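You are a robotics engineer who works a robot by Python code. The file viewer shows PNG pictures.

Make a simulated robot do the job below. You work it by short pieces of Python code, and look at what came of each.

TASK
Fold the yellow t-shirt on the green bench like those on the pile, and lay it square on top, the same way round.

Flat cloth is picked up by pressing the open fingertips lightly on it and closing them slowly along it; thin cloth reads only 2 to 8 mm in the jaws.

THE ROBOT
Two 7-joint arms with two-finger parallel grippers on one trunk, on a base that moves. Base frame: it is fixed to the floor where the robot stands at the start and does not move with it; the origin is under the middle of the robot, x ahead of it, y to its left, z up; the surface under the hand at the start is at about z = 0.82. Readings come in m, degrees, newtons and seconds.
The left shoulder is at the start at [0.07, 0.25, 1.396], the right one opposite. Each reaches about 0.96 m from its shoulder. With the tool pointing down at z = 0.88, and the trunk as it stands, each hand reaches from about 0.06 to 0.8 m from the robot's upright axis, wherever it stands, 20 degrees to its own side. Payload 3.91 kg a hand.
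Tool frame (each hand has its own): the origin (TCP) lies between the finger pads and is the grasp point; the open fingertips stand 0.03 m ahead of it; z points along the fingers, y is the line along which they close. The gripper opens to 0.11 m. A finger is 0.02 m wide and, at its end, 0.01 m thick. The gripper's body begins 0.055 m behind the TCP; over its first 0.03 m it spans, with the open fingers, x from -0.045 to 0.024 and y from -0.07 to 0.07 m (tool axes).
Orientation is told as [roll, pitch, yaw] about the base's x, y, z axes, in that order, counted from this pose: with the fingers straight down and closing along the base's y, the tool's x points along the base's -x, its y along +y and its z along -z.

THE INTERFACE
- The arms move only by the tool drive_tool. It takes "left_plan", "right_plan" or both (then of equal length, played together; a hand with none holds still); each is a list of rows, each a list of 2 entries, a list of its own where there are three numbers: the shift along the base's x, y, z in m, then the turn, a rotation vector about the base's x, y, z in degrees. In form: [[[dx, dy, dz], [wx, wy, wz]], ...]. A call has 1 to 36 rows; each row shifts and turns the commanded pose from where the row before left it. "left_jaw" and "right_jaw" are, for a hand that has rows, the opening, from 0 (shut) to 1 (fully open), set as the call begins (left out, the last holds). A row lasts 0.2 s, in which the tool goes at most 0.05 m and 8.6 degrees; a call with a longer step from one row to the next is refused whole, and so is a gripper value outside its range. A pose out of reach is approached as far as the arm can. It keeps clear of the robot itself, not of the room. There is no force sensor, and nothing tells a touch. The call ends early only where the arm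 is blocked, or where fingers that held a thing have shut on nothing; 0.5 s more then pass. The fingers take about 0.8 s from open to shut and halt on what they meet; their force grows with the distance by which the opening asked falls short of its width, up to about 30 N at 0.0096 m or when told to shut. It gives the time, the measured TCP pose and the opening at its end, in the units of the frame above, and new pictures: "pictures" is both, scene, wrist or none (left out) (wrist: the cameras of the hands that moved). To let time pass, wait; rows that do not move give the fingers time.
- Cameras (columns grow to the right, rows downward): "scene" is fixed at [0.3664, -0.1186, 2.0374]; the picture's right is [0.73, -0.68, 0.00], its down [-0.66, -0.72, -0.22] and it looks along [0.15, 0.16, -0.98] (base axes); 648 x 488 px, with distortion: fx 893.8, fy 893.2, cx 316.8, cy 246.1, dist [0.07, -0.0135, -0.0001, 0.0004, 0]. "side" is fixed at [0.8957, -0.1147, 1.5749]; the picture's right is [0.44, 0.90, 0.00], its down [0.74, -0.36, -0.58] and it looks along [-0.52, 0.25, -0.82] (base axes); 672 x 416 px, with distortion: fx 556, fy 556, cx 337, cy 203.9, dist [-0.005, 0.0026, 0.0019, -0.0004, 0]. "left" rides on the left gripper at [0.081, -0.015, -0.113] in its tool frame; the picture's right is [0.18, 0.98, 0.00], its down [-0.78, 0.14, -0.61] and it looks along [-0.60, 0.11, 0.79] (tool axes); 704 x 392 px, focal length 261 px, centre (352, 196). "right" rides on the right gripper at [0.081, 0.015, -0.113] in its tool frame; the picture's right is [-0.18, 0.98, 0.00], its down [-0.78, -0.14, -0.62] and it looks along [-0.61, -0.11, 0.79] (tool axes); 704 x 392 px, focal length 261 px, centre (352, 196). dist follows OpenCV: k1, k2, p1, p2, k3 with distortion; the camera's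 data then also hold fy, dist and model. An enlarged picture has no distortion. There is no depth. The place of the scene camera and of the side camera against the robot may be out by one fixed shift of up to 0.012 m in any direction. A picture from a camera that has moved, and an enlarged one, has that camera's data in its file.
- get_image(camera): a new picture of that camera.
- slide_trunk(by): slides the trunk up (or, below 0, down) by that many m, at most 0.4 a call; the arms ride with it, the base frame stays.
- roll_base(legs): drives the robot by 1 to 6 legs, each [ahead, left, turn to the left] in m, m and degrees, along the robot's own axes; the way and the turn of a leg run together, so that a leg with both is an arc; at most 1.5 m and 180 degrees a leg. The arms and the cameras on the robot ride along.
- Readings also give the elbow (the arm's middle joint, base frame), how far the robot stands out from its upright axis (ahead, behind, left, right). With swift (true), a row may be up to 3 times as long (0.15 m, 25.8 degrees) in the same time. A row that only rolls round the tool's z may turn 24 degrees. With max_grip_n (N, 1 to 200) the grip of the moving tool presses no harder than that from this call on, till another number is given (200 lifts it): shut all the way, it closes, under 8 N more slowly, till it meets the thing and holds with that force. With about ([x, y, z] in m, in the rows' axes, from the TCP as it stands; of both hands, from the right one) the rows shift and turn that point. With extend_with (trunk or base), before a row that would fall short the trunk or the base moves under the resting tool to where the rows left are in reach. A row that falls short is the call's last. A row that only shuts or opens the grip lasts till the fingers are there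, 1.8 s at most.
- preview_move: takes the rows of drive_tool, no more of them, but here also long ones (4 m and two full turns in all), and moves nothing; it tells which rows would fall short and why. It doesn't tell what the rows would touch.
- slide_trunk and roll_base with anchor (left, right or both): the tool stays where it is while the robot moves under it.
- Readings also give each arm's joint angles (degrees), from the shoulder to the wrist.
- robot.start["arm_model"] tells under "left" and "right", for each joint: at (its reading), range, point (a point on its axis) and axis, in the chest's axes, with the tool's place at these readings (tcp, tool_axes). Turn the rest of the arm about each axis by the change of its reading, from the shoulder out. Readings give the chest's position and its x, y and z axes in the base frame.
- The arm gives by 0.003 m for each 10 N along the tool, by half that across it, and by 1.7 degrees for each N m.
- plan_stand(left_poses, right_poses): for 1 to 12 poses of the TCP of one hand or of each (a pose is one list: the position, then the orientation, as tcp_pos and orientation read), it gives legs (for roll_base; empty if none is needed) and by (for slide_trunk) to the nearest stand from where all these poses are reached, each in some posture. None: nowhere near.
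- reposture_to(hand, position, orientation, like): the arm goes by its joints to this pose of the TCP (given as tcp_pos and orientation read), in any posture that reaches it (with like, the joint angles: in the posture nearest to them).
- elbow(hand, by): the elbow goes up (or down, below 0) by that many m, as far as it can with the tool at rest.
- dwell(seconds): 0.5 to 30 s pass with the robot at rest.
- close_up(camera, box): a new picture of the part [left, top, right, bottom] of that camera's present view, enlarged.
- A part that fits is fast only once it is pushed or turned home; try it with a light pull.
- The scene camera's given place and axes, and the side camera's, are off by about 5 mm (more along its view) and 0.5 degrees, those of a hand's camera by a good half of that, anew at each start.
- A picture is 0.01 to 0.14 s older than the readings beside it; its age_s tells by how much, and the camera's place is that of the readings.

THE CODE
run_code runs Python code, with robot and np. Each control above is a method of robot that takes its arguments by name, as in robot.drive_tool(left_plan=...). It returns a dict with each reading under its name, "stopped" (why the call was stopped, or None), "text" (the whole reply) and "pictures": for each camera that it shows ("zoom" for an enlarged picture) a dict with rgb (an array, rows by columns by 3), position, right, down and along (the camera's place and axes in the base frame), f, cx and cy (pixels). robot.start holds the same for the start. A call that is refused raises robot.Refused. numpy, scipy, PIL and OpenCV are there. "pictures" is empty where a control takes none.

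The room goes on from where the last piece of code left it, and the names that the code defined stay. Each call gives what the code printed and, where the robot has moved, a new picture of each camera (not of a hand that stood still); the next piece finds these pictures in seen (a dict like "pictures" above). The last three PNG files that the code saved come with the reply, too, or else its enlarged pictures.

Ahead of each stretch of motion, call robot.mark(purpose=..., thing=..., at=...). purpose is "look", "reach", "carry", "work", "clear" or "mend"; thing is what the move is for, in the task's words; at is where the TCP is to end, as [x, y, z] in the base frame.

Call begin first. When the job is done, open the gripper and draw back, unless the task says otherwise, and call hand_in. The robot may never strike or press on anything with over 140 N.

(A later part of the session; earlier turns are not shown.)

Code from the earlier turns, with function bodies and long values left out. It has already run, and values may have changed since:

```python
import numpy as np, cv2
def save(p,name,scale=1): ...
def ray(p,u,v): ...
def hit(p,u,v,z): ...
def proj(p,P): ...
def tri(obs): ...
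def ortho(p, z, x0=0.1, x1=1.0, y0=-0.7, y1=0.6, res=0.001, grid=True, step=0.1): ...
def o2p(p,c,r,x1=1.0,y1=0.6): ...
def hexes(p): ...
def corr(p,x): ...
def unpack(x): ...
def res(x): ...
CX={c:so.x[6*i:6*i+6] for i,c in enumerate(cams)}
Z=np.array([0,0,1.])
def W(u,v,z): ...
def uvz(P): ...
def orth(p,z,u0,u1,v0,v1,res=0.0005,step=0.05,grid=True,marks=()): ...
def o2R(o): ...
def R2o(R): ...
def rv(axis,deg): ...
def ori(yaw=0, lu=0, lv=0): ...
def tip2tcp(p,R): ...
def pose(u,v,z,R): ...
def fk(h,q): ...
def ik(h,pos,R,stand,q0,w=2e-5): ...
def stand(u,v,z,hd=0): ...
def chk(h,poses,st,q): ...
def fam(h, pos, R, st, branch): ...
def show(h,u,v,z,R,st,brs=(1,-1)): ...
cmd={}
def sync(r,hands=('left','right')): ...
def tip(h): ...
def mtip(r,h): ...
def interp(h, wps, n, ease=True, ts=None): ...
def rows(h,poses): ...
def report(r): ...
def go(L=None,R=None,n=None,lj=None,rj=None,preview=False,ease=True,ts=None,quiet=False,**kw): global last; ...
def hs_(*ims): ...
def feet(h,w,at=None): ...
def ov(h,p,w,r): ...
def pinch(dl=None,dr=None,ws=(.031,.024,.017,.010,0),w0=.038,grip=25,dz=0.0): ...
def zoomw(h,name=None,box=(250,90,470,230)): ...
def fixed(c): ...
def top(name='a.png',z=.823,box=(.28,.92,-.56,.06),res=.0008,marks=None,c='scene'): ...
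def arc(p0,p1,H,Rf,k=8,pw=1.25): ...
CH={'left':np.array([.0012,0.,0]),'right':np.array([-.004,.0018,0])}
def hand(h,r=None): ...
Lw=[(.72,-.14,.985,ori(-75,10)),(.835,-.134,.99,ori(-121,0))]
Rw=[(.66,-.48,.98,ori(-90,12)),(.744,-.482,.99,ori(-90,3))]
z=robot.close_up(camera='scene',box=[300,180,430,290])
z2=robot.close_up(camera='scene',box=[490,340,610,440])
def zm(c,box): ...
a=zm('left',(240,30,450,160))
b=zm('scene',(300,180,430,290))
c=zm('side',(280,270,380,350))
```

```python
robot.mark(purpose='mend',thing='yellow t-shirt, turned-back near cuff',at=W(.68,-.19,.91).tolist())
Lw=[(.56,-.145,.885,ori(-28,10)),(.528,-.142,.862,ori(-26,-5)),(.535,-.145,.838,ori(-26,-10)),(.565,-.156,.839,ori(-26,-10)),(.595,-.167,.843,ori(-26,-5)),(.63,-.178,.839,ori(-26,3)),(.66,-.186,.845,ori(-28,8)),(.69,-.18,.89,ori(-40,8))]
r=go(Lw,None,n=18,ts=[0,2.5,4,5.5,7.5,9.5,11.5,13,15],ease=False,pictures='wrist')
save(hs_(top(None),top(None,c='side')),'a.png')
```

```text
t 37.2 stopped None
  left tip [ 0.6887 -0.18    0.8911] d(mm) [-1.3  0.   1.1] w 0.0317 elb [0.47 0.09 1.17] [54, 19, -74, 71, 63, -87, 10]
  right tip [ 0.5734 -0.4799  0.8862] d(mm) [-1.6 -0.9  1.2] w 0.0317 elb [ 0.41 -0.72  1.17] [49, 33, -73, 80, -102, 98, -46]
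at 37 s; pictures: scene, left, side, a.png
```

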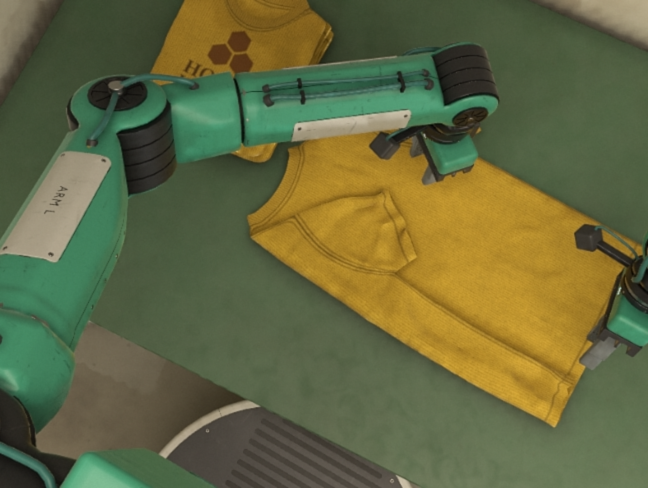

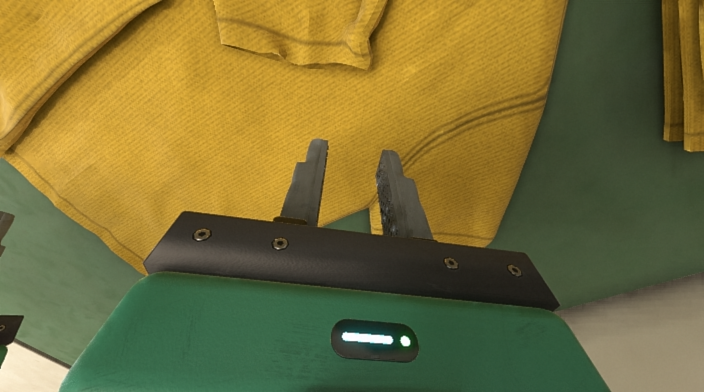

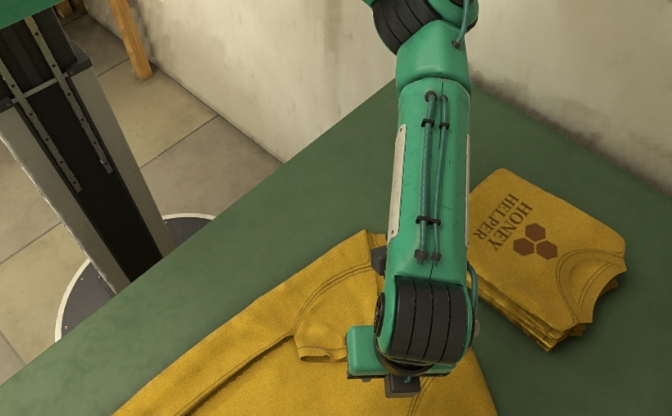

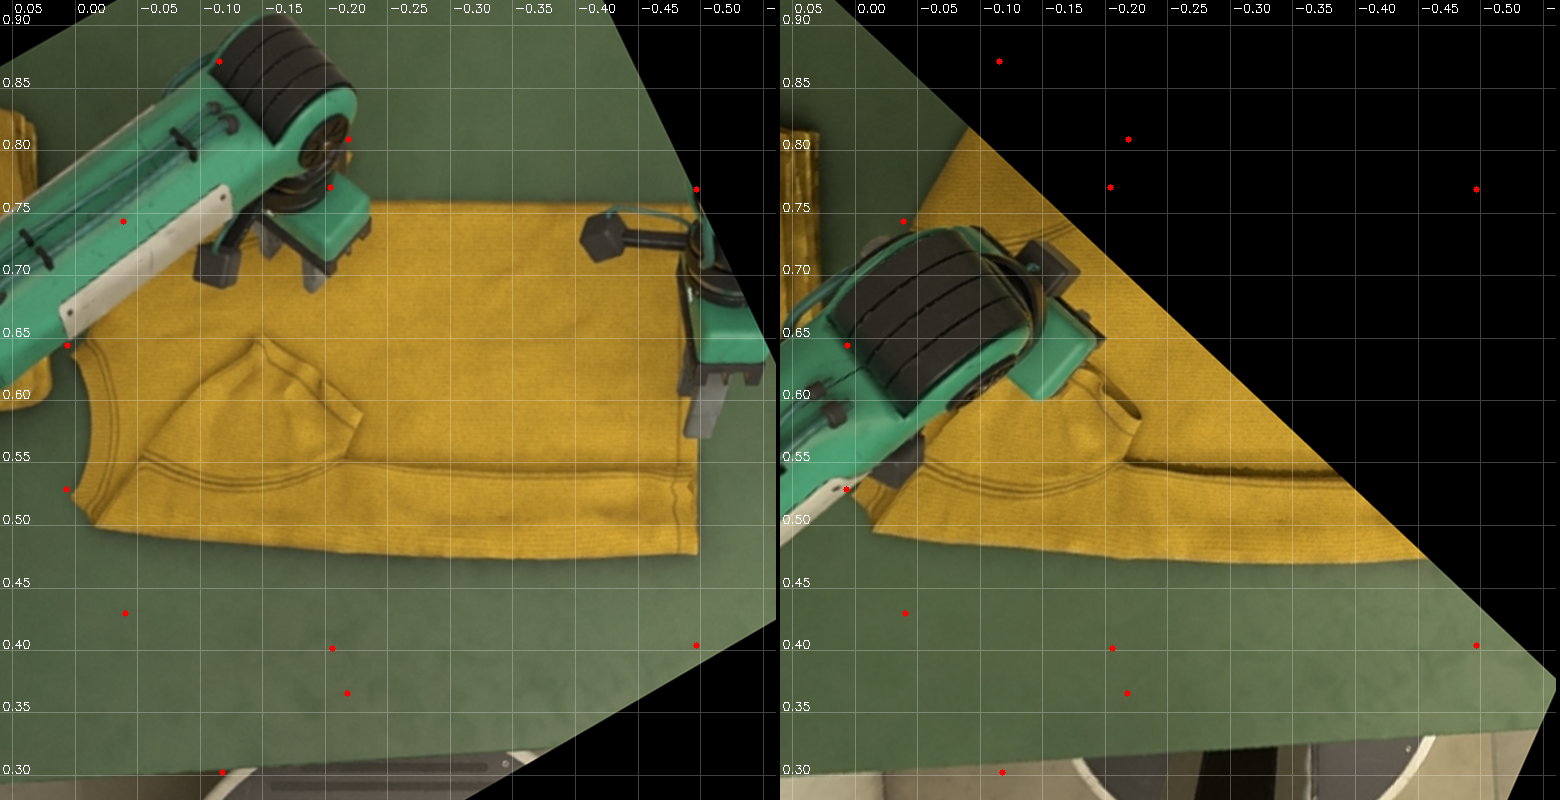

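```python
robot.mark(purpose='reach',thing='yellow t-shirt, far sleeve and hem corner',at=W(.838,-.134,.85).tolist())
Lw=[(.76,-.15,.965,ori(-78,3)),(.836,-.134,.99,ori(-121,0))]; Rw=[(.66,-.48,.965,ori(-90,14)),(.744,-.482,.99,ori(-90,3))]
r=go(Lw,Rw)
off={h:mtip(r,h)-tip(h) for h in cmd}
r=robot.slide_trunk(by=-0.14); print(r['text'])
for h in cmd: cmd[h]=(cmd[h][0]-0.14*Z,cmd[h][1])
report(r)
```

```text
t 40.3 stopped None
  left tip [ 0.8355 -0.134   0.9906] d(mm) [-0.5  0.   0.6] w 0.0317 elb [0.52 0.07 1.26] [70, 15, -77, 52, 70, -84, -85]
  right tip [ 0.7433 -0.4825  0.9912] d(mm) [-0.7 -0.5  1.2] w 0.0317 elb [ 0.46 -0.71  1.23] [61, 32, -70, 77, -112, 90, -48]
t: 42.5
left_tcp_pos: [0.8354, 0.1254, 0.8817]
left_orientation: [-0.2, 0.1, -103.2]
left_grip_width: 0.0317
left_joint angles: [70.2, 15.2, -78.4, 51.8, 70.9, -83.0, -84.7]
left_elbow: [0.4778, 0.2219, 1.1271]
right_tcp_pos: [0.8548, -0.2355, 0.882]
right_orientation: [-3.0, -0.1, -72.5]
right_grip_width: 0.0317
right_joint angles: [60.9, 31.6, -69.3, 77.5, -113.1, 90.9, -48.6]
right_elbow: [0.6529, -0.5399, 1.092]
trunk travel left (down, up): [-0.691, 0.249]
robot x, y, heading: [0.1591, -0.2302, 17.7]
stands out: [0.81, 0.29, 0.42, 0.53]
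chest position: [0.1642, -0.2282, 1.2555]
chest axes: [[0.9548, 0.2972, -0.0045], [-0.2972, 0.9548, 0.0004], [0.0044, 0.001, 1.0]]
t 42.5 stopped None
  left tip [ 0.8341 -0.1332  0.8517] d(mm) [-1.9  0.8  1.7] w 0.0317 elb [0.52 0.07 1.13] [70, 15, -78, 52, 71, -83, -85]
  right tip [ 0.7419 -0.4832  0.852 ] d(mm) [-2.1 -1.2  2. ] w 0.0317 elb [ 0.46 -0.71  1.09] [61, 32, -69, 78, -113, 91, -49]
at 42 s; pictures: scene, right, left, side
```

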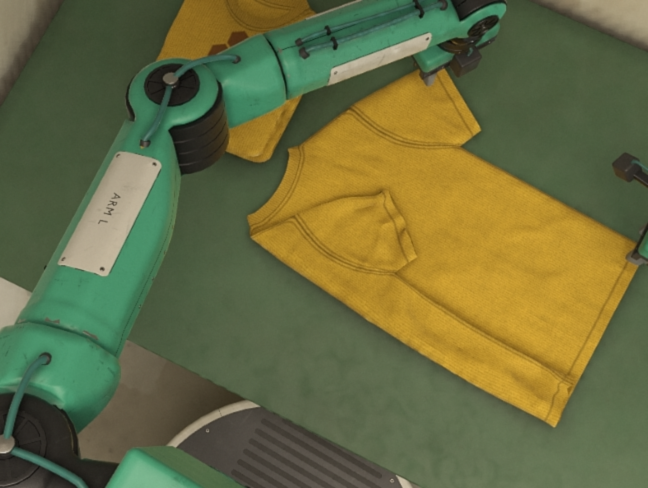

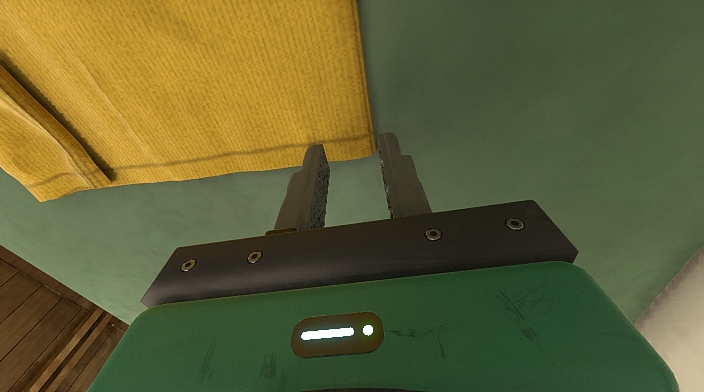

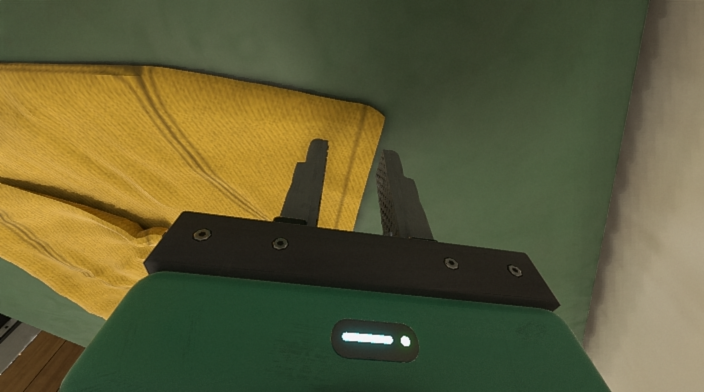

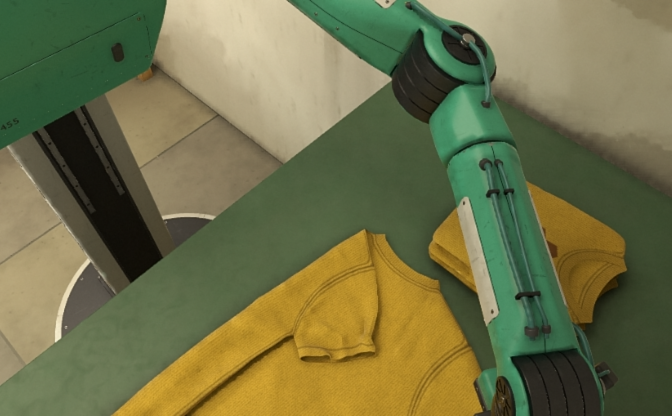

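```python
sync(r)
save(hs_(orth(hand('left'),.824,.76,.90,-.22,-.07,res=.0003,marks=feet('left',.032),step=.02),orth(hand('right'),.824,.67,.81,-.54,-.39,res=.0003,marks=feet('right',.032),step=.02),top(None,res=.001)),'a.png')
def lean_n(yaw,deg): return rv(ori(yaw)[:,0],deg)@ori(yaw)
print(uvz(lean_n(-121,3)[:,2]),uvz(ori(-121)[:,1]))
go([(.835,-.134,.82,ori(-121)),(.67,-.125,.96,ori(-90,-20)),(.525,-.125,.84,ori(-59,-38))],[(.744,-.482,.82,ori(-90,3)),(.675,-.48,.87,ori(-90,-15)),(.62,-.48,.834,ori(-90,-32))],preview=True)
```

```text
[-0.0449  0.027  -0.9986] [ 0.8572 -0.515   0.    ]
16 rows: every row is in reach
at 42 s; pictures: scene, side, a.png
```

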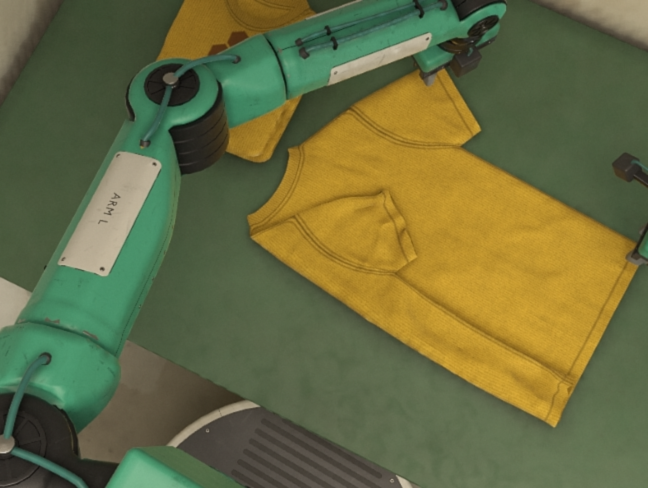

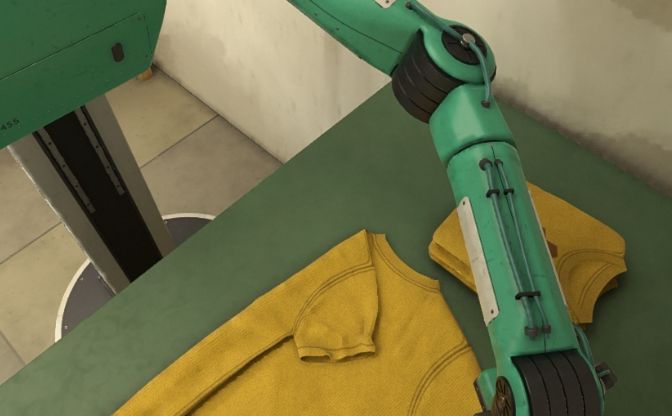

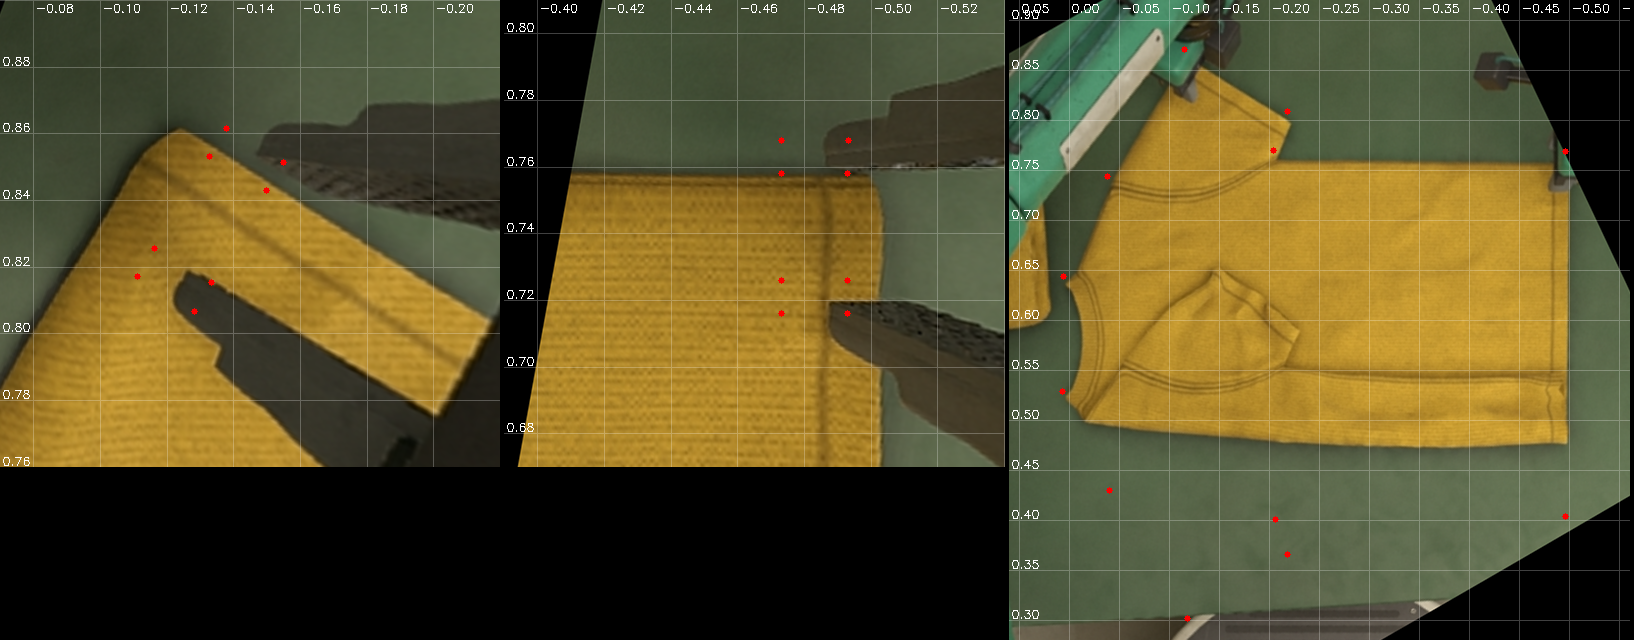

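```python
r=go([(.8355,-.141,.8212,lean_n(-121,3))],[(.743,-.485,.8212,ori(-90,3))],n=4,pictures='wrist')
save(hs_(zoomw('left'),zoomw('right')),'a.png')
```

```text
t 43.7 stopped None
  left tip [ 0.8363 -0.1403  0.8269] d(mm) [0.8 0.7 5.7] w 0.0315 elb [0.53 0.03 1.12] [69, 10, -79, 43, 70, -82, -88]
  right tip [ 0.7428 -0.4847  0.824 ] d(mm) [-0.2  0.3  2.8] w 0.0314 elb [ 0.46 -0.71  1.08] [59, 31, -70, 74, -114, 88, -50]
at 44 s; pictures: scene, right, left, side, a.png
```

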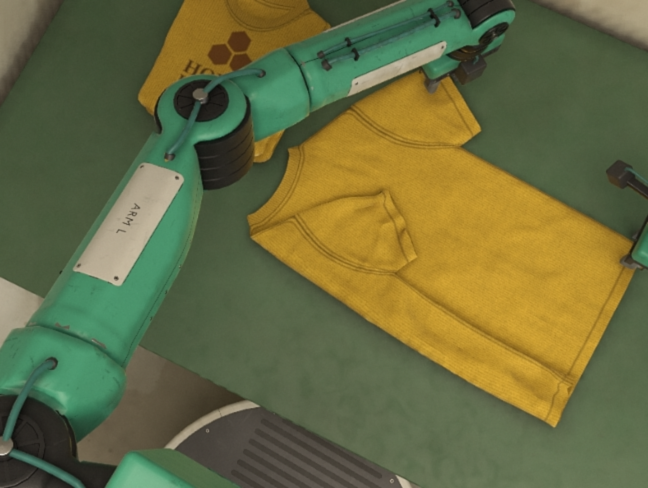

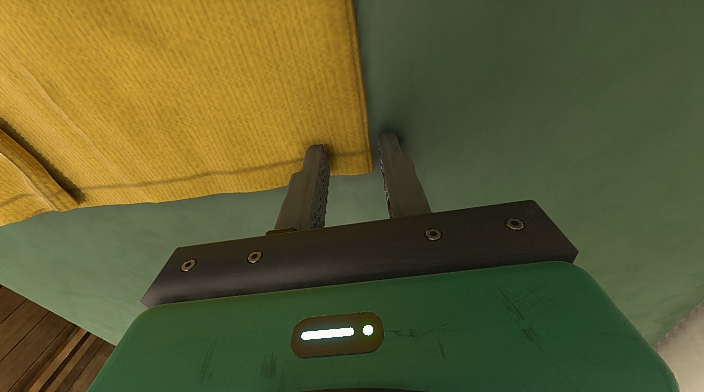

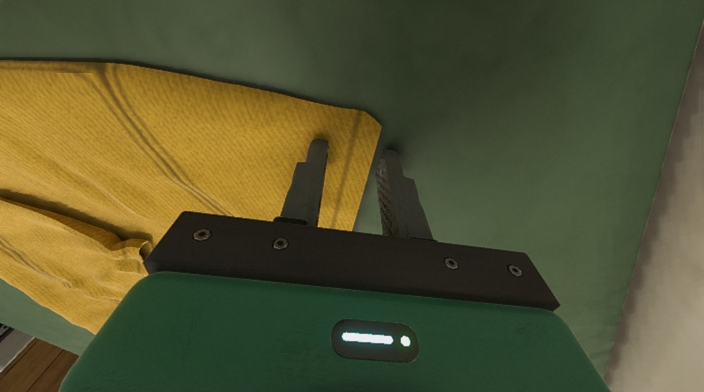

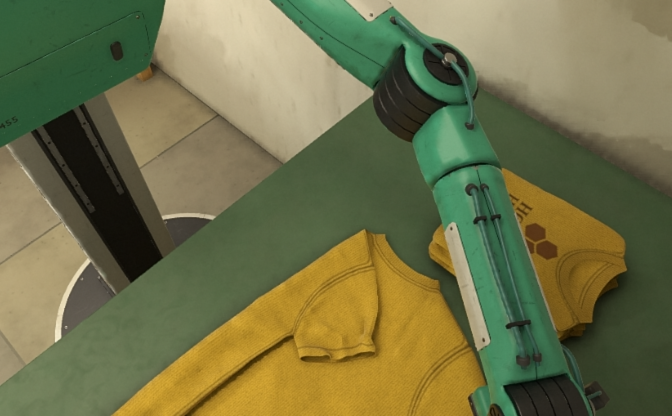

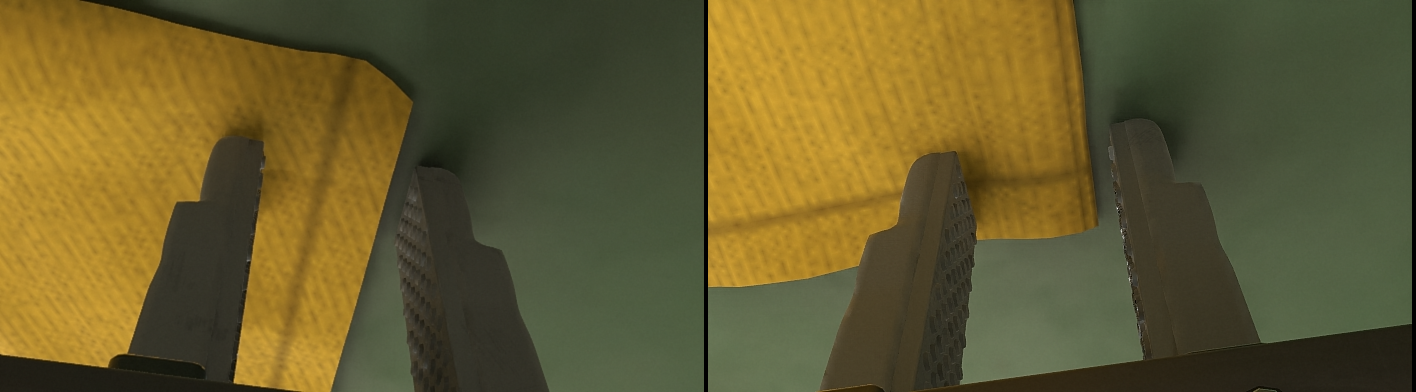

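```python
robot.mark(purpose='work',thing='yellow t-shirt, pinch far sleeve and hem corner',at=W(.826,-.135,.855).tolist())
def pinch(dl=None,dr=None,ws=(.025,.018,.010,0),w0=.032,grip=25):
    st={h:(tip(h),cmd[h][1],np.array(d)) for h,d in(('left',dl),('right',dr)) if d is not None}
    for i,w in enumerate(ws):
        f=(w0-w)/w0; a={h:[(t[0]+f*d[0],t[1]+f*d[1],t[2]+d[2],R)] for h,(t,R,d) in st.items()}
        r=go(a.get('left'),a.get('right'),n=1,lj=w if 'left' in a else None,rj=w if 'right' in a else None,quiet=True,max_grip_n=grip)
        print(r['t'],w,[(r[h+'_grip_width'],round(float((mtip(r,h)-tip(h))[2])*1000,1)) for h in st])
        if r['stopped']: break
    return r
r=pinch((-.0095,.0057,.003),(-.011,0,.0003))
save(hs_(zoomw('left'),zoomw('right')),'a.png'); top('b.png')
```

```text
44.4 0.025 [(0.0245, 2.5), (0.0251, 2.5)]
45.1 0.018 [(0.0162, 2.8), (0.0179, 2.5)]
46.1 0.01 [(0.0102, 2.8), (0.0101, 3.0)]
47.1 0 [(0.0026, 3.1), (0.0026, 3.1)]
at 47 s; pictures: scene, right, left, side, a.png, b.png
```

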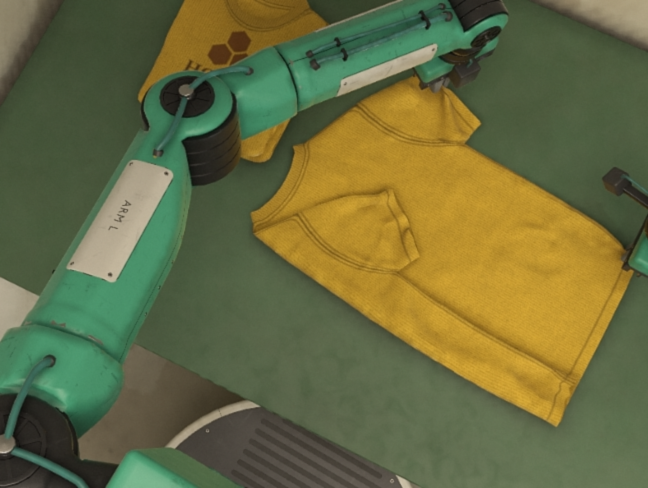

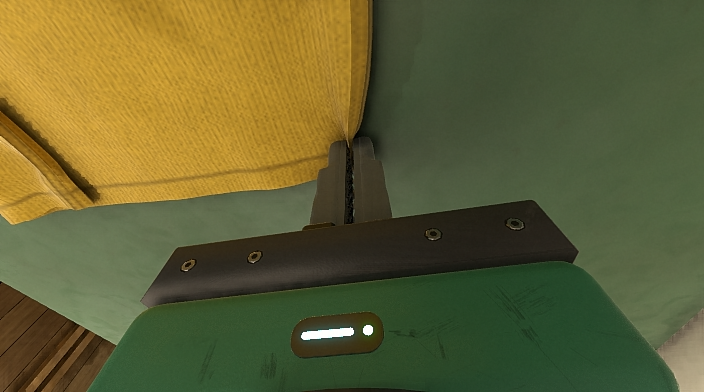

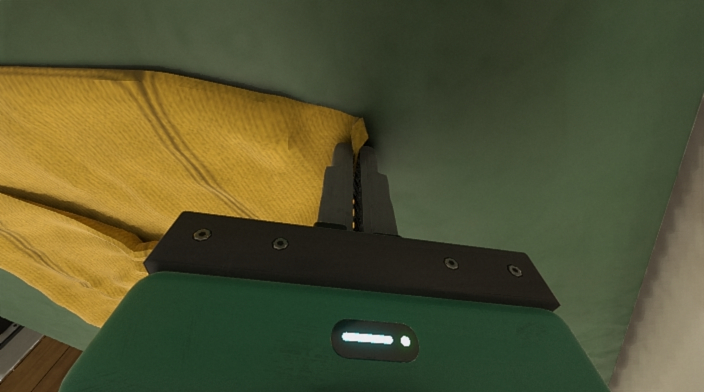

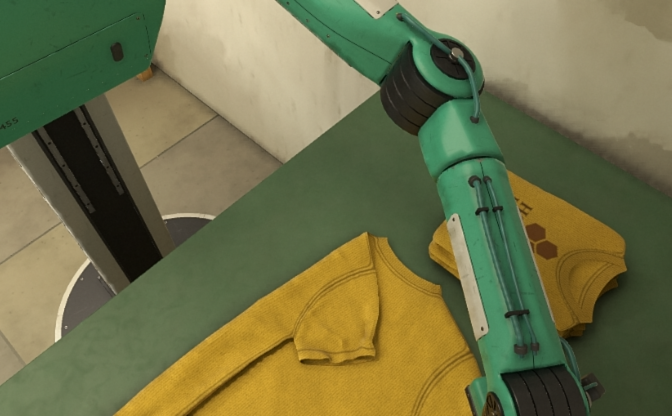

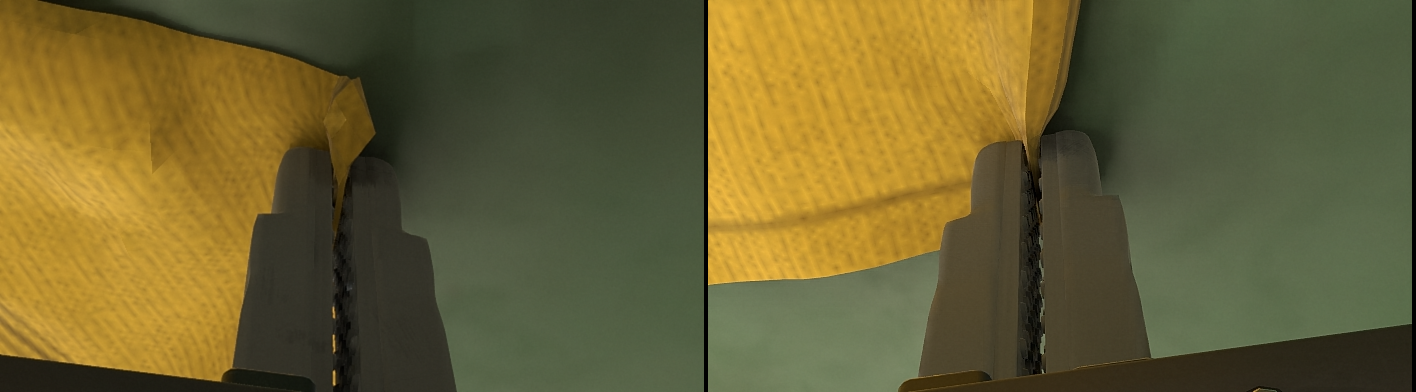

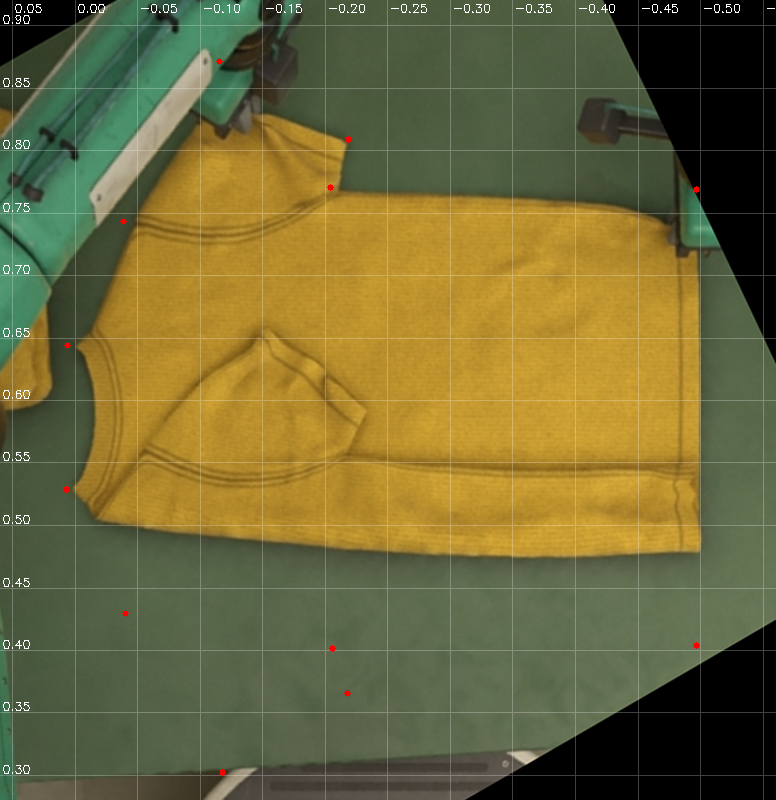

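```python
La=arc(tip('left'),(.548,-.130,.846),.112,lambda t:lean_n(-121+62*t,3-41*t))
Ra=arc(tip('right'),(.625,-.485,.835),.042,lambda t:ori(-90,3-35*t))
go(La,Ra,n=16,ts=np.arange(9),preview=True)
robot.mark(purpose='work',thing='yellow t-shirt, fold far side in',at=tip2tcp(W(*La[-1][:3]),La[-1][3]).tolist())
r=go(La,Ra,n=16,ts=np.arange(9),pictures='wrist')
save(hs_(top(None),top(None,c='side')),'a.png')
```

```text
16 rows: every row is in reach
t 51.0 stopped None
  left tip [ 0.5484 -0.1307  0.8456] d(mm) [ 0.4 -0.7 -0.4] w 0.0026 elb [0.42 0.17 1.02] [49, 31, -89, 122, 16, -110, 25]
  right tip [ 0.6252 -0.4845  0.8345] d(mm) [ 0.2  0.5 -0.5] w 0.0026 elb [ 0.34 -0.81  1.06] [44, 50, -74, 119, -155, 73, -19]
at 51 s; pictures: scene, right, left, side, a.png
```

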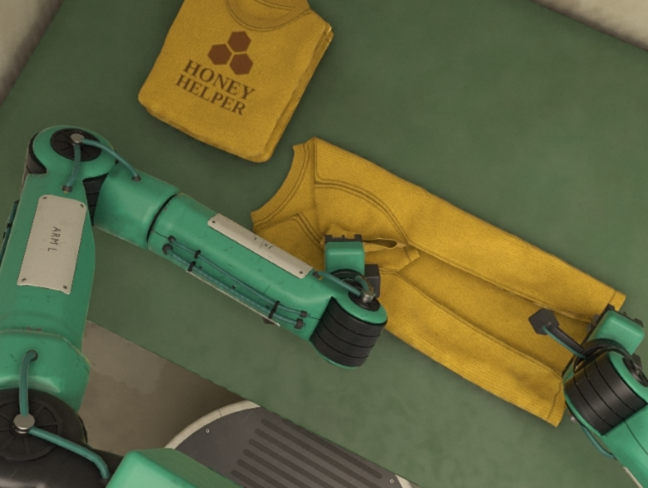

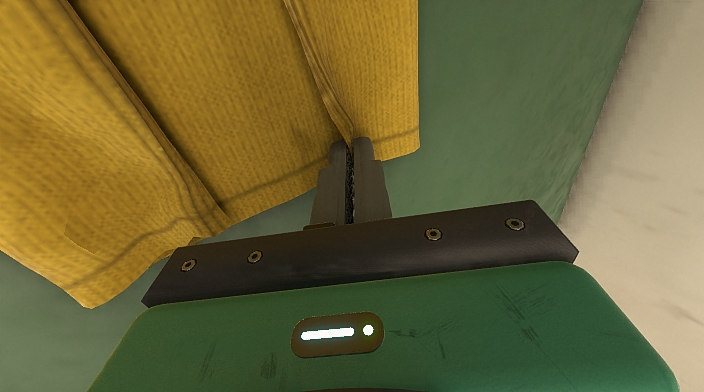

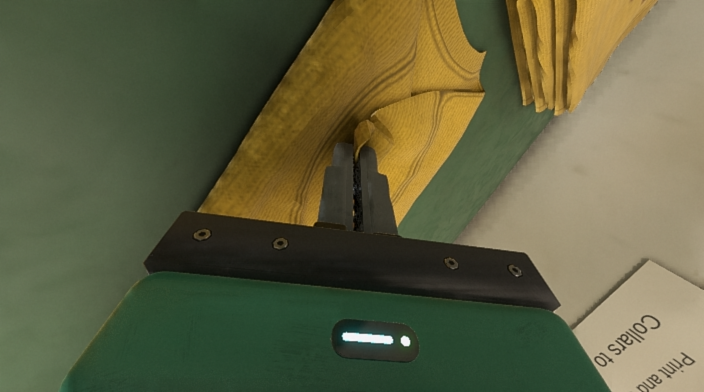

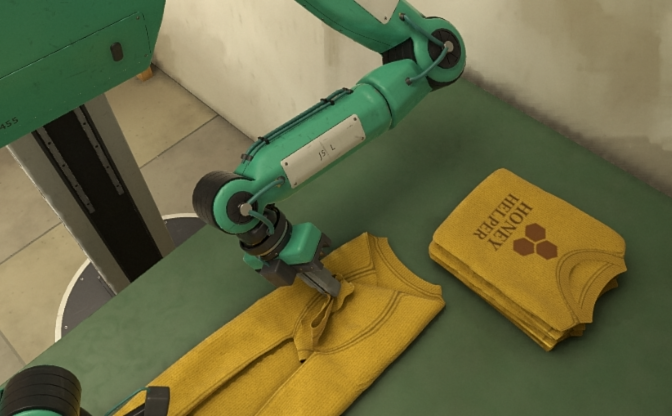

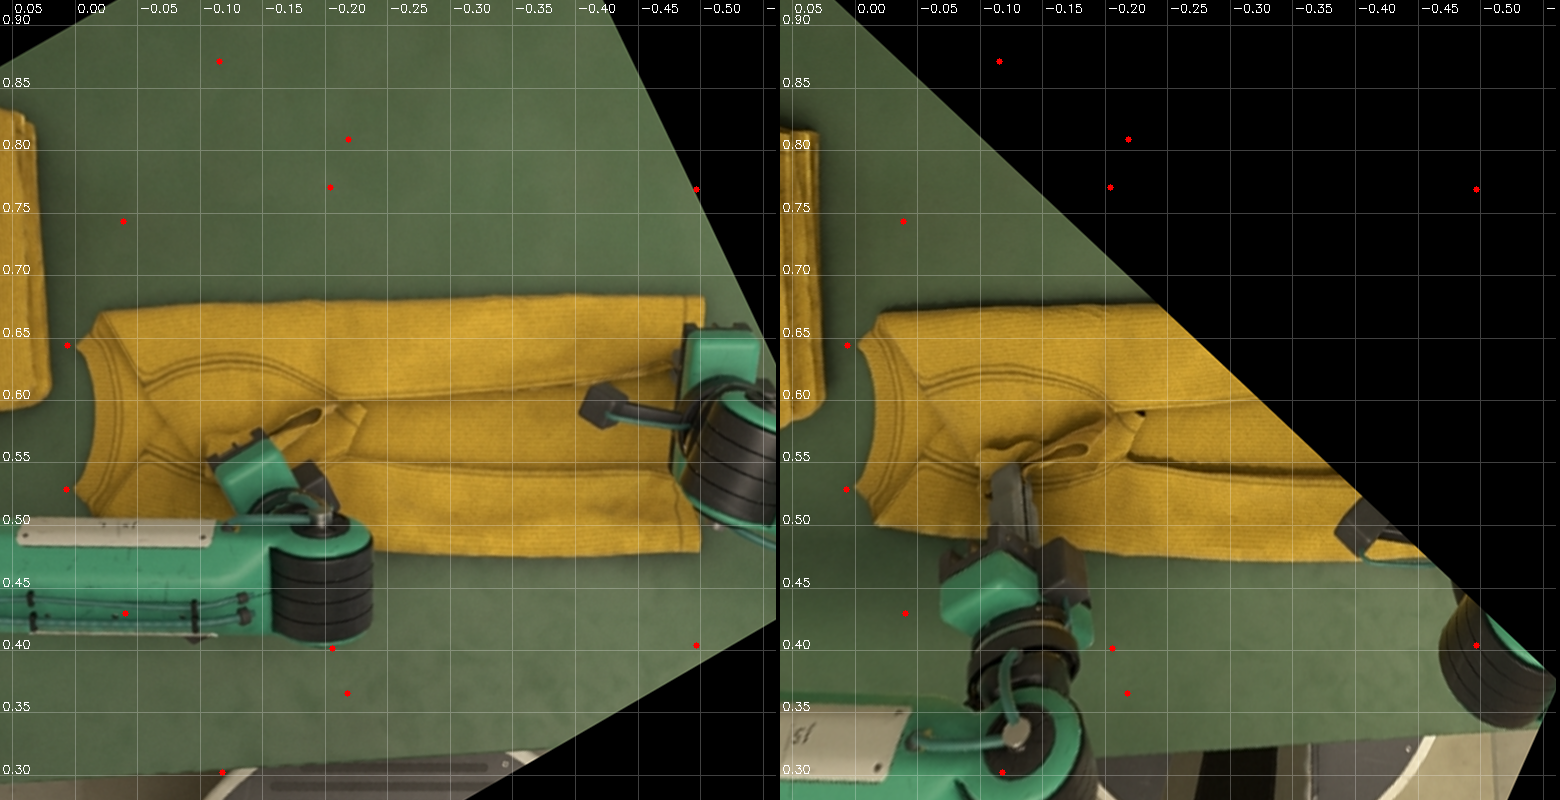

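```python
r=go([(.545,-.132,.844,lean_n(-59,-38))],[(.606,-.485,.835,ori(-90,-32))],n=2,quiet=True)
robot.mark(purpose='clear',thing='yellow t-shirt, far side',at=W(.48,-.17,.92).tolist())
r=go([(.537,-.137,.849,lean_n(-59,-38)),(.515,-.15,.850,lean_n(-59,-30)),(.49,-.165,.858,lean_n(-59,-22)),(.485,-.18,.90,lean_n(-62,-15))],[(.599,-.485,.841,ori(-90,-32)),(.587,-.485,.85,ori(-90,-29)),(.57,-.485,.868,ori(-90,-22)),(.555,-.485,.89,ori(-90,-15))],n=7,ts=[0,1.5,3.3,5,7],lj=.032,rj=.032,ease=False)
save(hs_(top(None),top(None,c='side')),'a.png')
save(zm('side',(230,220,470,416)),'b.png',1.4)
```

```text
t 54.9 stopped None
  left tip [ 0.4869 -0.1807  0.8989] d(mm) [ 1.9 -0.7 -1.1] w 0.0325 elb [0.46 0.16 1.07] [58, 29, -85, 129, 48, -107, 32]
  right tip [ 0.5555 -0.4844  0.8889] d(mm) [ 0.5  0.6 -1.1] w 0.0325 elb [ 0.35 -0.82  1.09] [49, 52, -70, 127, -132, 88, -21]
at 55 s; pictures: scene, right, left, side, a.png, b.png
```

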